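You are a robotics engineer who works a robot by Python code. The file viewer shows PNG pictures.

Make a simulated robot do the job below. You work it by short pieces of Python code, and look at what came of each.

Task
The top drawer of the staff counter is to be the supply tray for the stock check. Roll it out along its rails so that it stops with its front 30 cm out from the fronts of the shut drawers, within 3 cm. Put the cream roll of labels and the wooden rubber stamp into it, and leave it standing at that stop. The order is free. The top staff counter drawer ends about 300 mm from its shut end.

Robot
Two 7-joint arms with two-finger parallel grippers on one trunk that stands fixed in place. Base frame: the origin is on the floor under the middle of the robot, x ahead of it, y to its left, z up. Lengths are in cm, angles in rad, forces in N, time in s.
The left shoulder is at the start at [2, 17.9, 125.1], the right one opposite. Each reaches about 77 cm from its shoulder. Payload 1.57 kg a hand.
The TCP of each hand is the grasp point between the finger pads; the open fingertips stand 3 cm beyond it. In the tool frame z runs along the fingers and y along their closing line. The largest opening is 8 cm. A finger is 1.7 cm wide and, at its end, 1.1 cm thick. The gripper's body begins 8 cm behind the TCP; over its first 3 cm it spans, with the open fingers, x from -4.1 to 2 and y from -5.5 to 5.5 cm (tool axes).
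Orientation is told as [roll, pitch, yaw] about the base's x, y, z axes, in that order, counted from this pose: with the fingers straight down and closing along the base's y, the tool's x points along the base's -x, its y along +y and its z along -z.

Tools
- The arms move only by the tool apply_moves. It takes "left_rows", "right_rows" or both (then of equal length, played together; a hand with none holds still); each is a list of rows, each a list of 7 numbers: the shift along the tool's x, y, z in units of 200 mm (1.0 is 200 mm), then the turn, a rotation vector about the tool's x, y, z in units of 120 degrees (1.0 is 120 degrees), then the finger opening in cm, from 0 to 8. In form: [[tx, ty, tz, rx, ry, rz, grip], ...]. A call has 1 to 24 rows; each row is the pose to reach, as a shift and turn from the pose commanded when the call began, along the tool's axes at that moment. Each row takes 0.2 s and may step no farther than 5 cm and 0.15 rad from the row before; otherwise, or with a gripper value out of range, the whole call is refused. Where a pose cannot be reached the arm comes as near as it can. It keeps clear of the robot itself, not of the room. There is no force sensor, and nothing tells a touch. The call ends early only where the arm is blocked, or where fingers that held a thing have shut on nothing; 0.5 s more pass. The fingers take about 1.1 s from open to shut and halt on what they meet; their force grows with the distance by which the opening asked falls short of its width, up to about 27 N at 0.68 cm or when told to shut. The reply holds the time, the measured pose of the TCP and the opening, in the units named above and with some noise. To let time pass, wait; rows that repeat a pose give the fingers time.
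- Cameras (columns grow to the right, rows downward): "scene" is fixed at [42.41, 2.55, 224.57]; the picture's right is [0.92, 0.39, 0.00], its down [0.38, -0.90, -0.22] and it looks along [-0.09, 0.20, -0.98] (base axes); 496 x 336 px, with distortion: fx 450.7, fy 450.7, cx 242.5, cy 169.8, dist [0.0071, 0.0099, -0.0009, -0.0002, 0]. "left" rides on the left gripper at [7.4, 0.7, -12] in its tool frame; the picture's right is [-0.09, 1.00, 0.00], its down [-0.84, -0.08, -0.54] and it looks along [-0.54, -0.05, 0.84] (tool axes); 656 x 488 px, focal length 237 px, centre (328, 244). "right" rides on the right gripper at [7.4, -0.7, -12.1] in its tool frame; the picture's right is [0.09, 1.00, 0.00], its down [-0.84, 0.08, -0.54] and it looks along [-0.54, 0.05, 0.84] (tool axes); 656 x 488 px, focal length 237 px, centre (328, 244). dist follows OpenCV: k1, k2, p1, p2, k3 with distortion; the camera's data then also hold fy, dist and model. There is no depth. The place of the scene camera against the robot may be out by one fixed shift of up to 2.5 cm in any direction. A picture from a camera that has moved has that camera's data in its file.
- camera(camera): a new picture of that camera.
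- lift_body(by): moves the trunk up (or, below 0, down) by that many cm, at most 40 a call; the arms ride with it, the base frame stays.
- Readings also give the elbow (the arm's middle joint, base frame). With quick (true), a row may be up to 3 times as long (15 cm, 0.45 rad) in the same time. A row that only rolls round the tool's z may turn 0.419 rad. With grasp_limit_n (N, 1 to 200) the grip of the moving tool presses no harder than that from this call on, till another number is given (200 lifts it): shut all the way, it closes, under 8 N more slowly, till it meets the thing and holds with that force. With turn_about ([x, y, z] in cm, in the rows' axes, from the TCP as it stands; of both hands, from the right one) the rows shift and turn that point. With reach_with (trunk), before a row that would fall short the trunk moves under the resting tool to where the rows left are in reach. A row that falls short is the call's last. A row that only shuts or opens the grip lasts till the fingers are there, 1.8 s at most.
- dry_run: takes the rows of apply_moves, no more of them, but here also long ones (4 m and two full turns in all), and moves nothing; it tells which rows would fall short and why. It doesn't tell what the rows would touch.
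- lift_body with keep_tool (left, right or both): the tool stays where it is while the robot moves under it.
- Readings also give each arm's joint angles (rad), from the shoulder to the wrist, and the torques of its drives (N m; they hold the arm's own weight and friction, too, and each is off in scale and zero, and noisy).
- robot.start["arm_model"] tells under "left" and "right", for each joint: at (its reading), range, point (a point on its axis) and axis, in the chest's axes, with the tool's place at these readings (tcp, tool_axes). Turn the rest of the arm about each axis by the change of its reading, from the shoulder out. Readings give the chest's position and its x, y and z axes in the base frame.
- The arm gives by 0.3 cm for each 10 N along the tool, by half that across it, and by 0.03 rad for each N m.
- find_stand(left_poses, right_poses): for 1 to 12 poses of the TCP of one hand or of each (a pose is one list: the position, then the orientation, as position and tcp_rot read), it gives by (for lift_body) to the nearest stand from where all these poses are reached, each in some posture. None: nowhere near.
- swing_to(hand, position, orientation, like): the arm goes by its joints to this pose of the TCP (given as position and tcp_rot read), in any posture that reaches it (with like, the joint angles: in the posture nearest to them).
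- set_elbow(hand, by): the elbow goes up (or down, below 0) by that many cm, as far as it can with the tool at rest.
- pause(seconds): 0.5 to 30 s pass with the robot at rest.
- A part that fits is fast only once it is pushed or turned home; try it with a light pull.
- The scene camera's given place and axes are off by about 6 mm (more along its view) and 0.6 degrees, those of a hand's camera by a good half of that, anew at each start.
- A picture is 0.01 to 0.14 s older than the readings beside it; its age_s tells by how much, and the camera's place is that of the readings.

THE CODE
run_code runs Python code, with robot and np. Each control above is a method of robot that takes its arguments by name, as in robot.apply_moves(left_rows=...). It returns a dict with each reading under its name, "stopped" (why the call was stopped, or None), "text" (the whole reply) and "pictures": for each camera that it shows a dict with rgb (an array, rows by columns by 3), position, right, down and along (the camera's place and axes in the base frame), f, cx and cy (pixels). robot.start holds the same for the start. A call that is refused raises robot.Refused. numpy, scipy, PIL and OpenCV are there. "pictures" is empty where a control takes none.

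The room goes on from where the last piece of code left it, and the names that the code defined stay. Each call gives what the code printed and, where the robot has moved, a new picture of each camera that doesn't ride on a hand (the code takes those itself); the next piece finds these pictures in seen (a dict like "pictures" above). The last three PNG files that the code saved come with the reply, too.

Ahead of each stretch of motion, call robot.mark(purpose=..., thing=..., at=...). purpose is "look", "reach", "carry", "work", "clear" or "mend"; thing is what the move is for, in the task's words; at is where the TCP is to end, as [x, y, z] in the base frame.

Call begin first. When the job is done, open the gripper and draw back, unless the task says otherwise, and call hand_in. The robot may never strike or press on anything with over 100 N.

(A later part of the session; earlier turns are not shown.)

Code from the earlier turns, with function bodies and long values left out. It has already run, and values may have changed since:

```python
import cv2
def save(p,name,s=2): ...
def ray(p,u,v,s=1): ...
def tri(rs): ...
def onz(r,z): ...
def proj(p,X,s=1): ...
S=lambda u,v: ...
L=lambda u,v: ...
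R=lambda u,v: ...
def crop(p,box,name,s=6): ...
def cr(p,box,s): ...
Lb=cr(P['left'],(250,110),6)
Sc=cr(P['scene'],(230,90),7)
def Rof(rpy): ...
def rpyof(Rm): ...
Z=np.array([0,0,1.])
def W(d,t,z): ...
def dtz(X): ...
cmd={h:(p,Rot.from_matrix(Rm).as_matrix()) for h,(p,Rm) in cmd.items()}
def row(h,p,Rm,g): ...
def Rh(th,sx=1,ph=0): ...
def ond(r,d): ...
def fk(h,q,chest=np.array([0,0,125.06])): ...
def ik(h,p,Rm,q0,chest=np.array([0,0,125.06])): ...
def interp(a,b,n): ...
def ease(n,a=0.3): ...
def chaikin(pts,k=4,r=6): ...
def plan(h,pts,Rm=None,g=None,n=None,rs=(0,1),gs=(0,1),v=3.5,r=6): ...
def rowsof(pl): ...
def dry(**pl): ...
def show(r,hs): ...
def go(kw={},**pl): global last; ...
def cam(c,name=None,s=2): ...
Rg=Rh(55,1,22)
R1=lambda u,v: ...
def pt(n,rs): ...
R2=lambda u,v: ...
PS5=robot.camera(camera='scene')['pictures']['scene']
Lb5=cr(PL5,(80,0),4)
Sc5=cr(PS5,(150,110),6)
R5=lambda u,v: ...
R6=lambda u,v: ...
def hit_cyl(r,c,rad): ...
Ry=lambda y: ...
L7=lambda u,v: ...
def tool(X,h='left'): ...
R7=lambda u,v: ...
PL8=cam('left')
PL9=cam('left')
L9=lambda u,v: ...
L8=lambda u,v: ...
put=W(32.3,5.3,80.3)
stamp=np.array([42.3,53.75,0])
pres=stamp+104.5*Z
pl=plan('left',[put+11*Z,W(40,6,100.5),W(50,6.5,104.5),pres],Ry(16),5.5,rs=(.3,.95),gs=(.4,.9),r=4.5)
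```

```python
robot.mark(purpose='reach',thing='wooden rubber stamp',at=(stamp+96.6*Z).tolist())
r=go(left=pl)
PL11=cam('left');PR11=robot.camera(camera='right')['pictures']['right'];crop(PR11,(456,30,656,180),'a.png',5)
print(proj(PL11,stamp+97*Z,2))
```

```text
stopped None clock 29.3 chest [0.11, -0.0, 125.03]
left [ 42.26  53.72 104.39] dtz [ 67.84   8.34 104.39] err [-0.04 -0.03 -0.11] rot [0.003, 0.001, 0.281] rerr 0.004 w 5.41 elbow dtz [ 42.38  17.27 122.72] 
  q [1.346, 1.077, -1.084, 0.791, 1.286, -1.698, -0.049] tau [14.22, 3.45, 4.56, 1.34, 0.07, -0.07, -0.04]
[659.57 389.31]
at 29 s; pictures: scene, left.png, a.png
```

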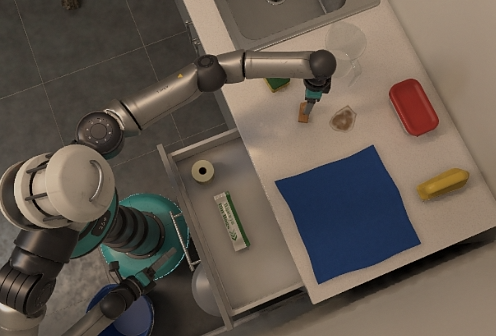

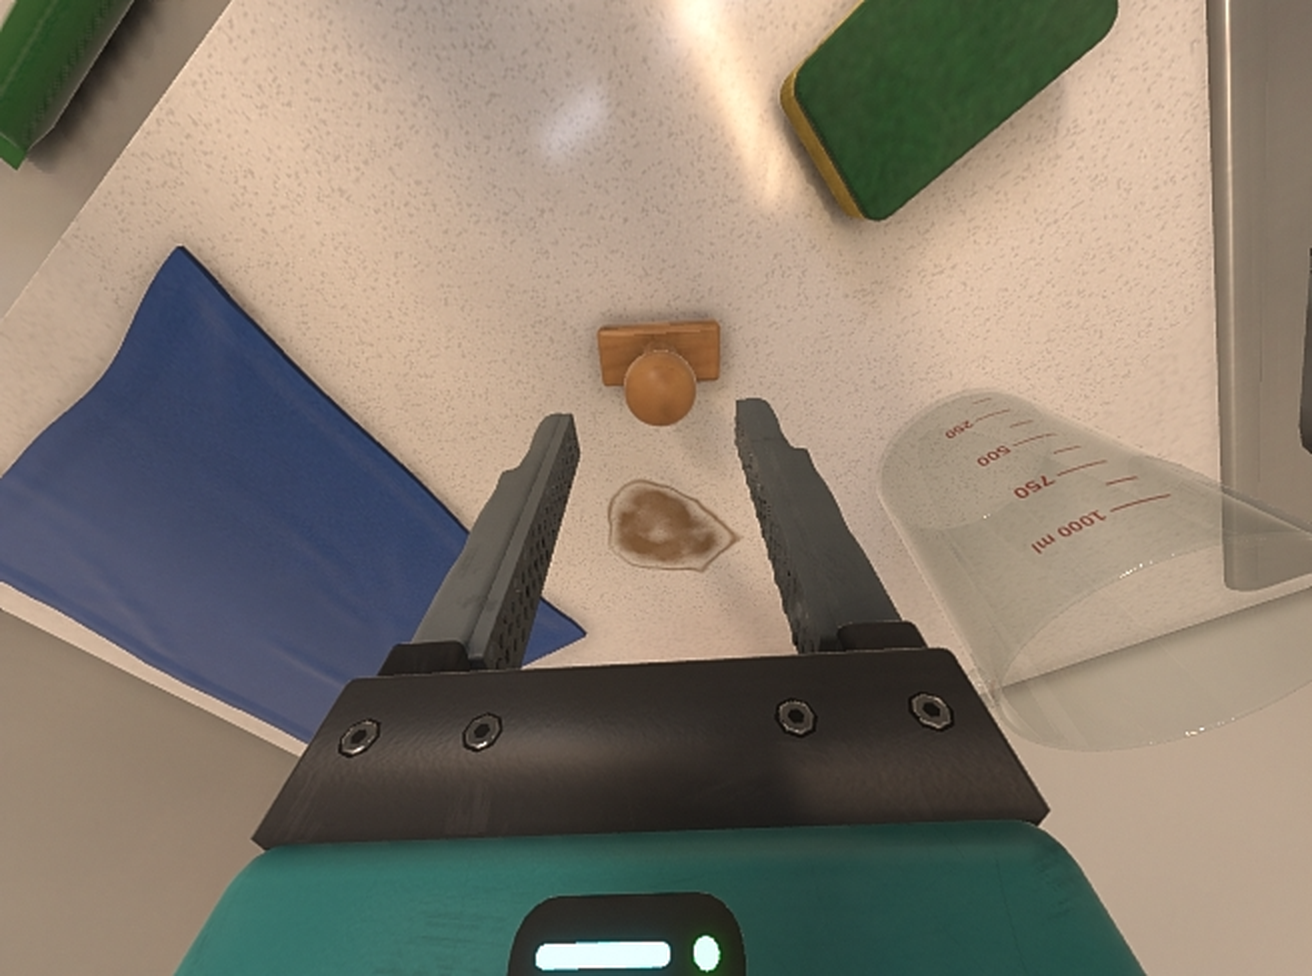

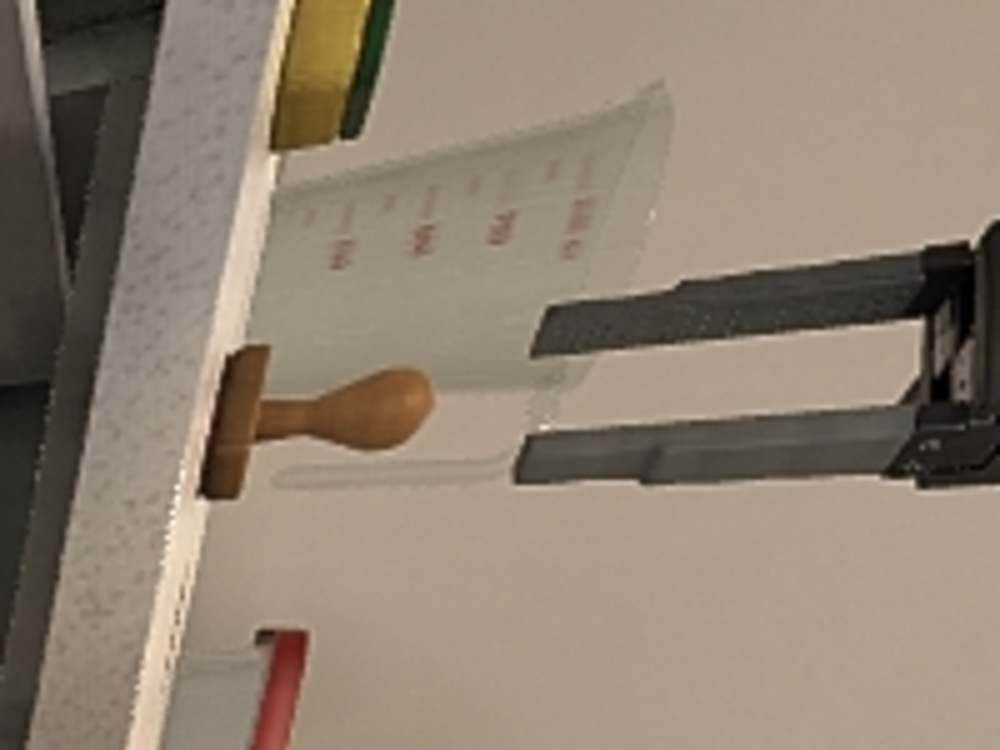

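```python
gs_=np.array([42.5,53.9,96.4])
pl=plan('left',[gs_],n=6)+[(gs_,Ry(16),0.0)]
pl=pl[:-1];dry(left=pl)
robot.mark(purpose='reach',thing='wooden rubber stamp',at=gs_.tolist())
r=go(left=pl)
if r['stopped'] is None and np.linalg.norm(np.array(r['left_position'])-gs_)<0.4:
    r=go({'grasp_limit_n':18},left=[(gs_,Ry(16),0.0)])
PL12=cam('left');PR12=robot.camera(camera='right')['pictures']['right'];crop(PR12,(456,30,656,180),'a.png',5)
```

```text
dry: {'left': 6} every row is in reach
stopped None clock 31.0 chest [0.09, 0.01, 125.03]
left [42.46 53.78 96.5 ] dtz [68.02  8.24 96.5 ] err [-0.04 -0.12  0.1 ] rot [0.003, -0.001, 0.281] rerr 0.004 w 5.41 elbow dtz [ 42.29  16.09 119.52] 
  q [1.175, 1.016, -1.065, 0.682, 1.312, -1.513, -0.096] tau [15.55, 4.39, 3.99, 0.64, -0.08, -0.3, -0.14]
stopped None clock 32.3 chest [0.1, -0.0, 125.03]
left [42.48 53.76 96.5 ] dtz [68.02  8.21 96.5 ] err [-0.02 -0.14  0.1 ] rot [0.003, -0.001, 0.281] rerr 0.004 w 3.01 elbow dtz [ 42.29  16.09 119.52] 
  q [1.175, 1.016, -1.065, 0.684, 1.312, -1.513, -0.096] tau [15.1, 4.81, 3.99, 0.82, 0.02, -0.16, -0.09]
at 32 s; pictures: scene, left.png, a.png
```

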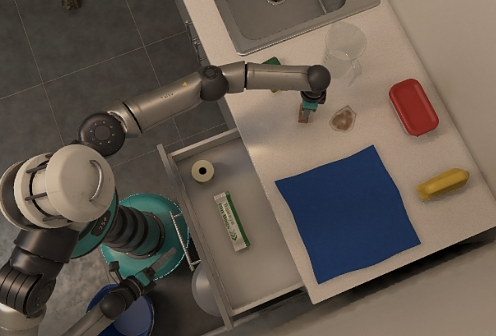

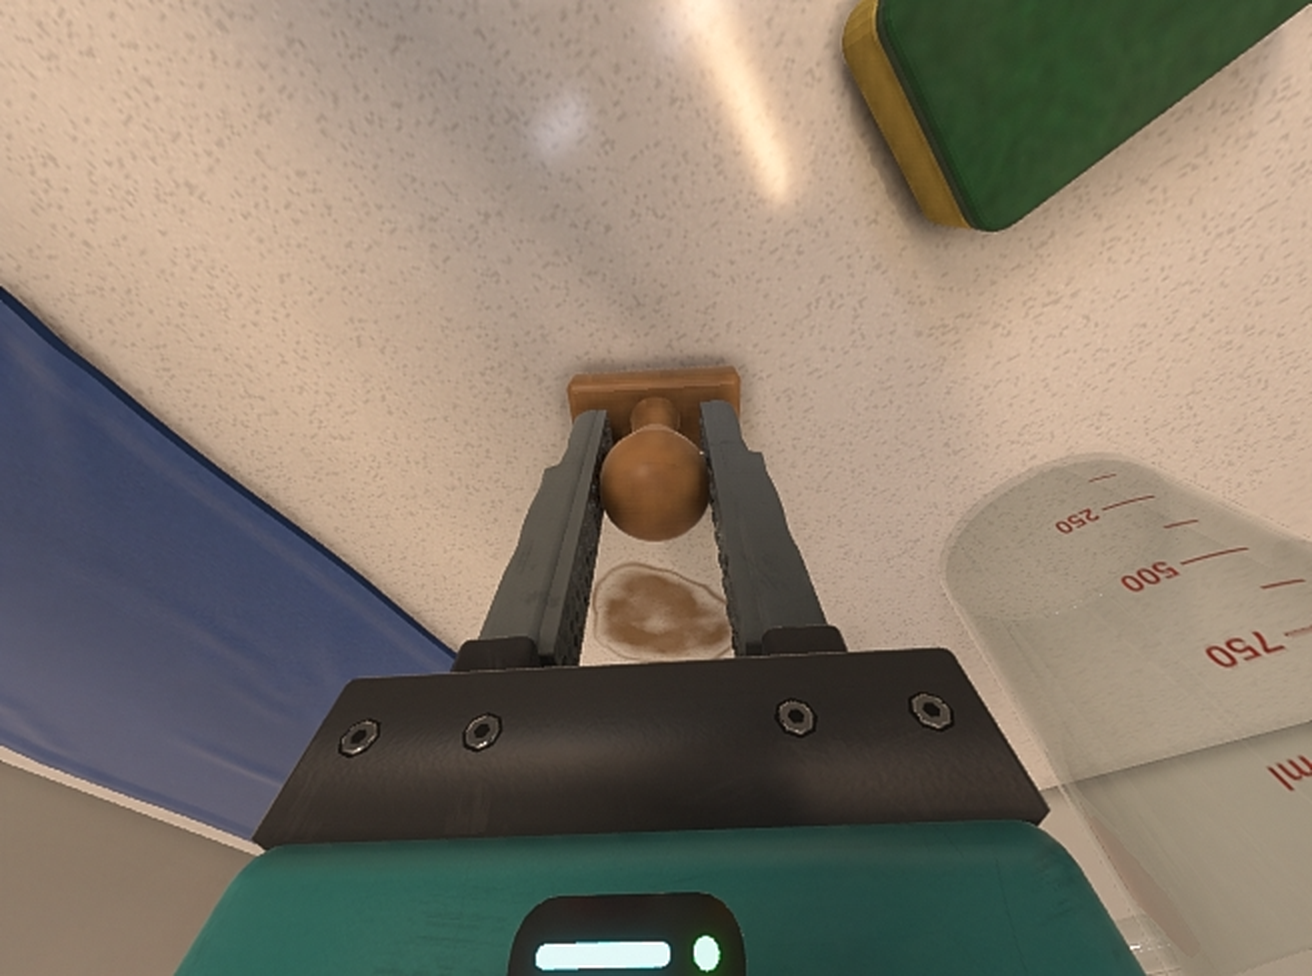

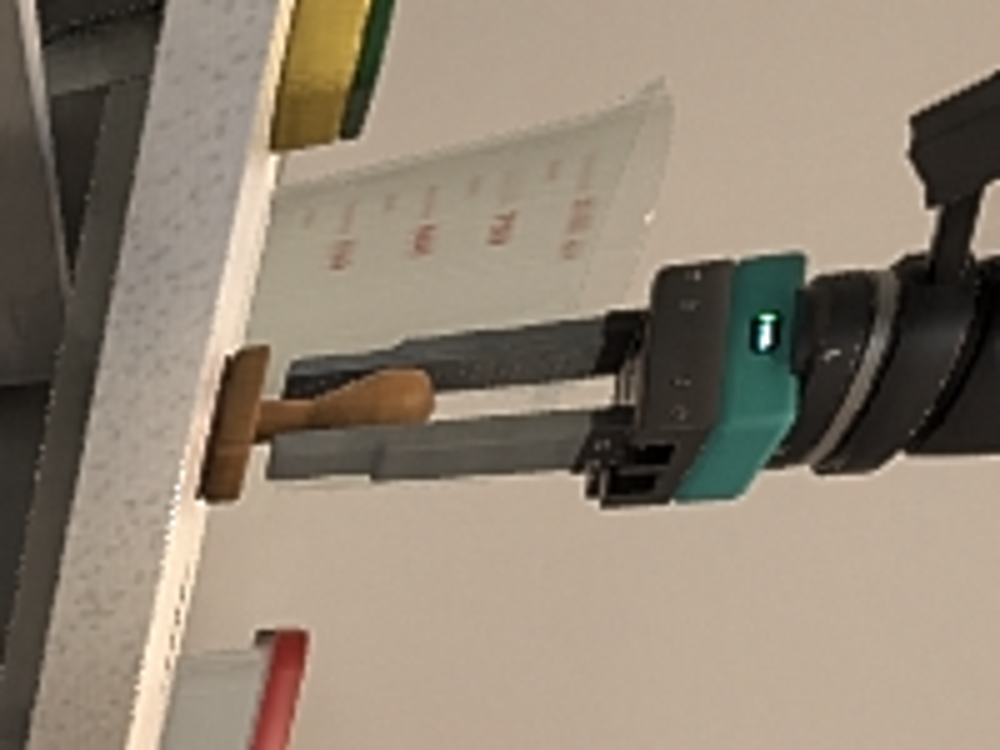

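```python
puts=W(40.5,5.5,82.05)
pl=plan('left',[gs_+5.5*Z,W(40.5,5.5,101.5),puts],Ry(45),rs=(.1,.6),r=5,n=24)
t=robot.dry_run(left_rows=[row('left',*x) for x in pl])['text'];print(t)
if t.startswith('every'):
    robot.mark(purpose='carry',thing='wooden rubber stamp',at=puts.tolist())
    r=go(left=pl)
    PL13=cam('left')
```

```text
every row is in reach
stopped None clock 37.5 chest [0.05, -0.1, 125.23]
left [24.91 32.37 82.12] dtz [40.48  5.42 82.12] err [ 0.05 -0.07  0.07] rot [0.003, 0.0, 0.783] rerr 0.004 w 3.01 elbow dtz [ 37.49  27.19 118.82] 
  q [0.661, 1.372, -1.408, 2.004, 1.051, -1.007, 1.555] tau [6.24, 7.09, 4.15, 1.4, -0.08, 0.08, -0.03]
at 38 s; pictures: scene, left.png
```

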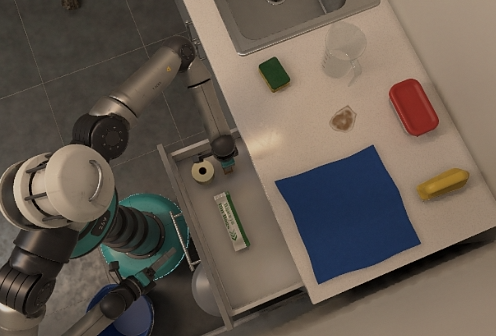

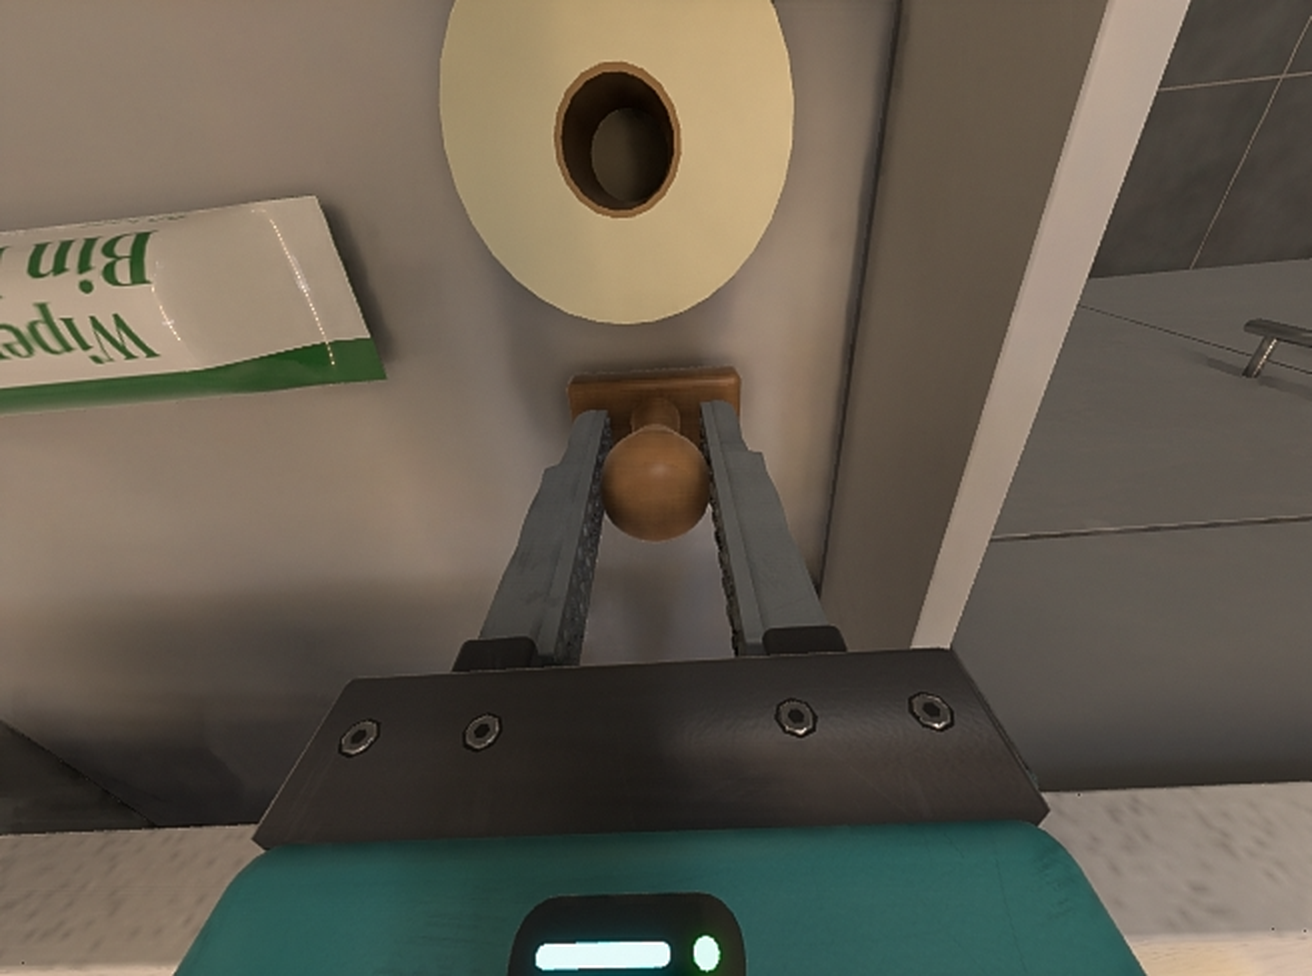

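```python
up=W(40.5,5.5,105)
robot.mark(purpose='clear',thing='wooden rubber stamp',at=up.tolist())
r=go(left=[(puts,Ry(45),6.0)])
pl=plan('left',[up],g=8.0,gs=(.4,1));dry(left=pl)
r=go(left=pl)
PL14=cam('left');PR14=cam('right');PS14=cam('scene',s=3)
```

```text
stopped None clock 38.3 chest [0.06, -0.09, 125.22]
left [24.98 32.5  82.03] dtz [40.63  5.46 82.03] err [ 0.12  0.06 -0.02] rot [0.003, 0.0, 0.783] rerr 0.004 w 6.02 elbow dtz [ 37.61  27.16 118.54] 
  q [0.66, 1.368, -1.41, 2.002, 1.047, -1.005, 1.557] tau [7.74, 7.51, 4.85, 1.53, 0.11, -0.18, -0.09]
dry: {'left': 10} every row is in reach
stopped None clock 40.7 chest [0.06, -0.09, 125.22]
left [ 24.82  32.47 104.97] dtz [ 40.49   5.55 104.97] err [-0.04  0.03 -0.03] rot [0.001, 0.003, 0.783] rerr 0.004 w 8.0 elbow dtz [ 34.64  31.98 127.01] 
  q [0.984, 1.682, -0.984, 2.342, 1.62, -1.531, 1.461] tau [5.29, 5.89, 5.37, -0.67, -0.06, -0.05, -0.13]
at 41 s; pictures: scene, left.png, right.png, scene.png
```

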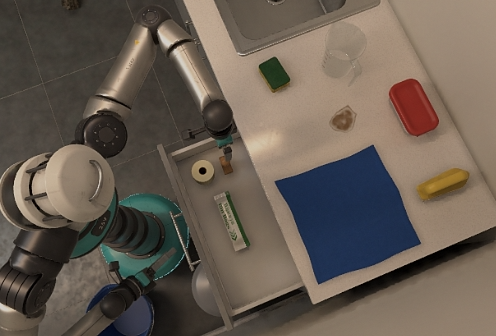

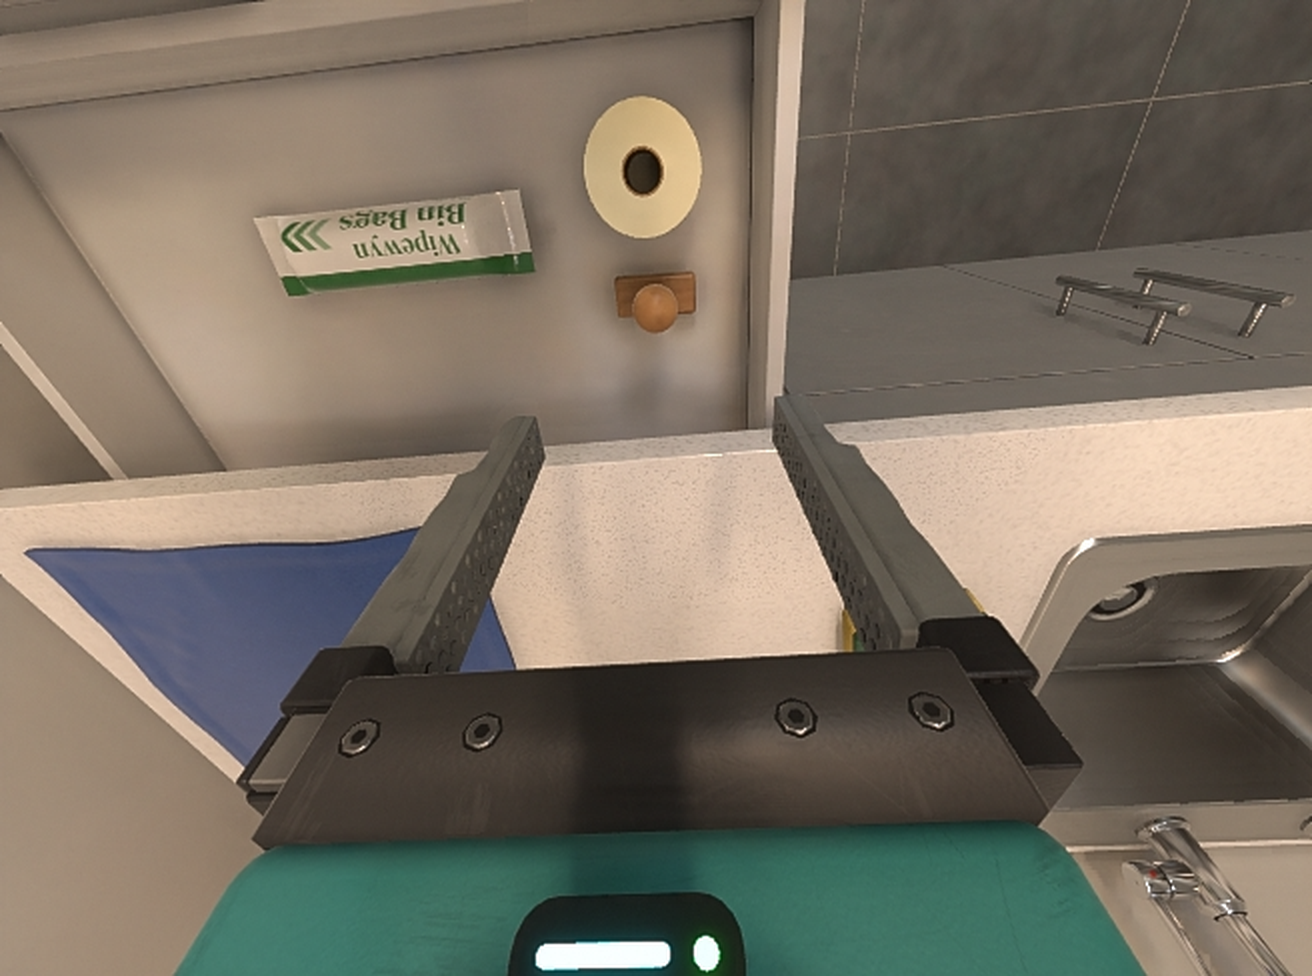

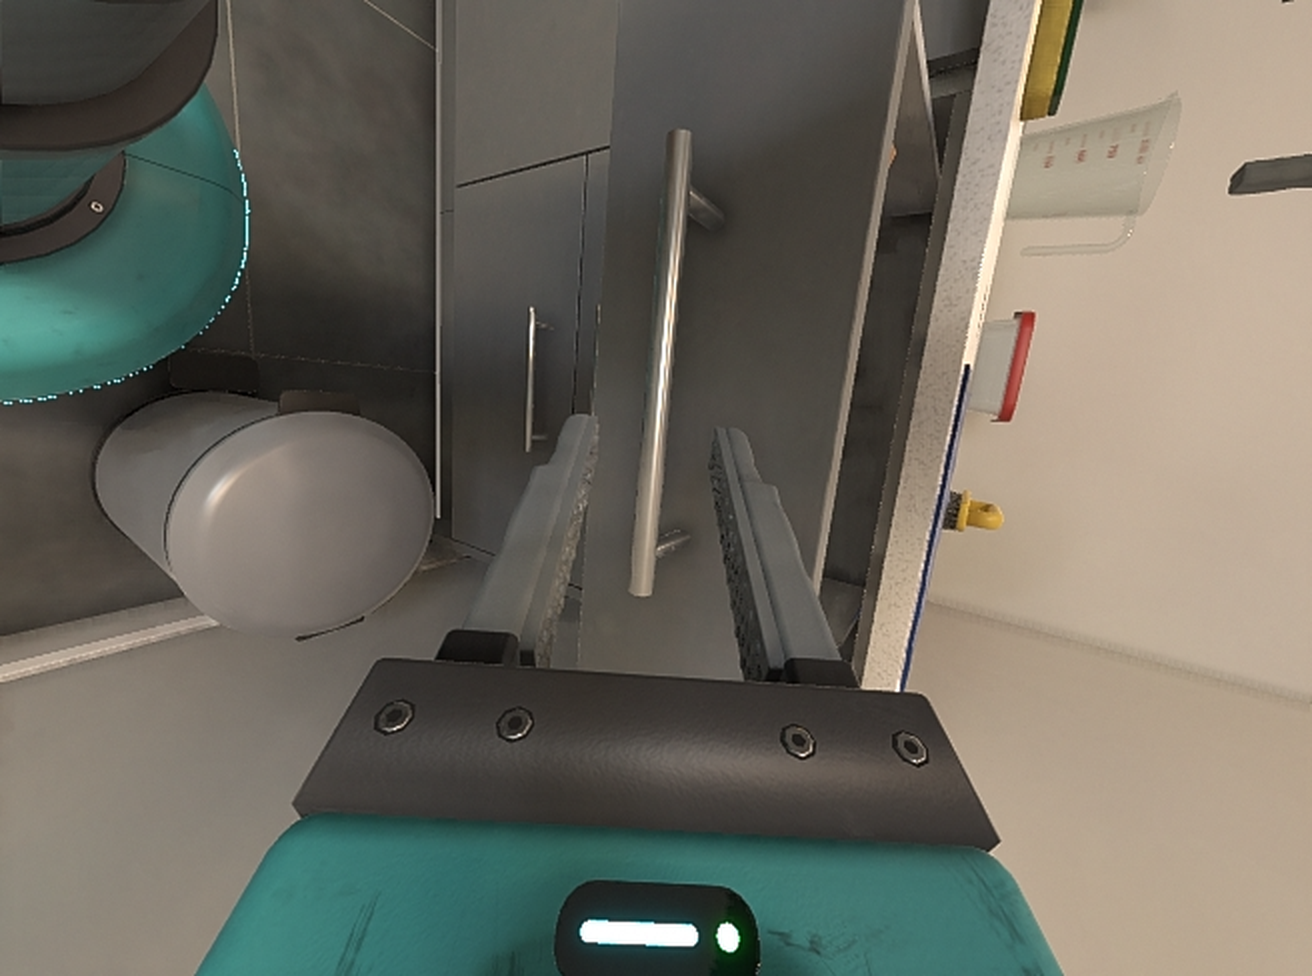

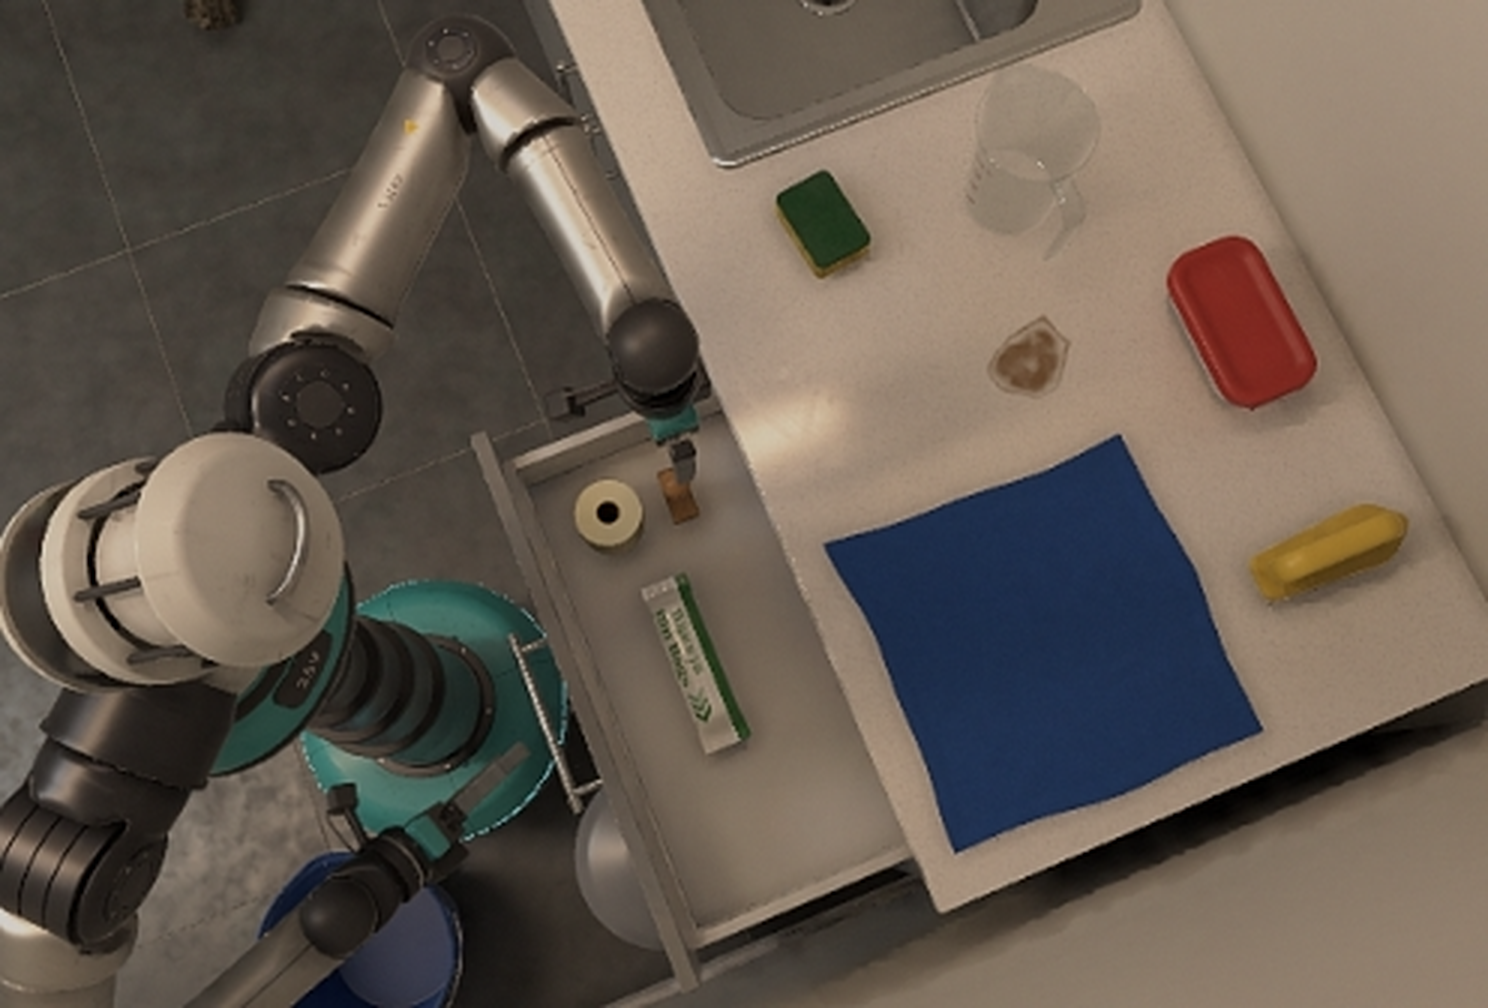

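```python
end=cmd['right'][0]-6.5*Rg[:,2]
pl=plan('right',[end],g=8.0,n=5)
t=robot.dry_run(right_rows=[row('right',*x) for x in pl])['text'];print(t)
if t.startswith('every'):
    robot.mark(purpose='clear',thing='top drawer of the staff counter',at=end.tolist())
    r=go(right=pl)
PS15=robot.camera(camera='scene')['pictures']['scene'];crop(PS15,(150,110,320,336),'c.png',6)
for a,b in [((186,612),(121,609)),((352,1008),(256,965))]: print('travel',dtz(onz(Sc(*a),80.3))-dtz(onz(Sc5(*b),80.3)))
g=lambda p:cv2.cvtColor(np.asarray(p['rgb']).astype(np.uint8),cv2.COLOR_RGB2GRAY)[275:336,205:275].astype(np.float32)
print('drawer shift since release (px)',cv2.phaseCorrelate(g(PS5),g(PS15)))
```

```text
every row is in reach
stopped None clock 42.0 chest [0.06, -0.09, 125.22]
right [18.24 -8.01 88.18] dtz [  7.3  -18.54  88.18] err [ 0.03 -0.01  0.11] rot [0.993, 0.213, -0.471] rerr 0.004 w 7.99 elbow dtz [-29.26 -34.38 115.02] 
  q [0.058, 1.292, -1.208, 2.276, -2.402, 0.054, -1.595] tau [3.58, 5.61, 3.12, 4.64, -0.05, -0.84, -0.06]
travel [30.01 -0.07  0.  ]
travel [29.85  0.25  0.  ]
drawer shift since release (px) ((-0.03781242247370642, 0.02218491883443008), 0.9938964135944843)
at 42 s; pictures: scene, c.png
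```

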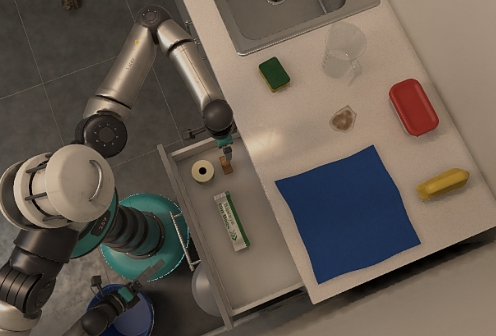

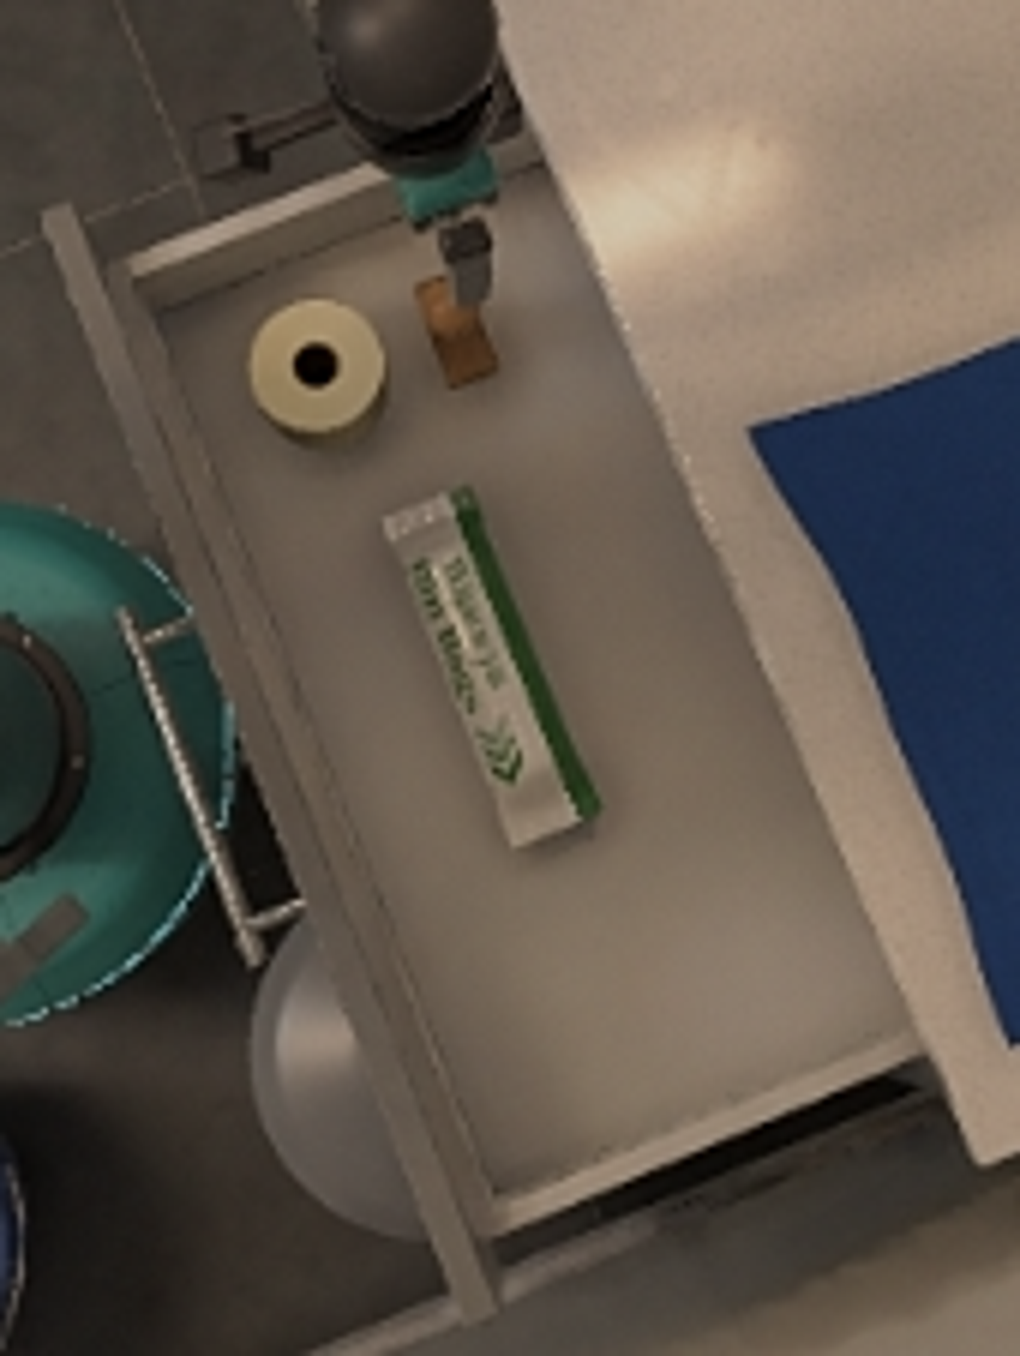

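Request:
hand_in()

```text
Handed in.
```

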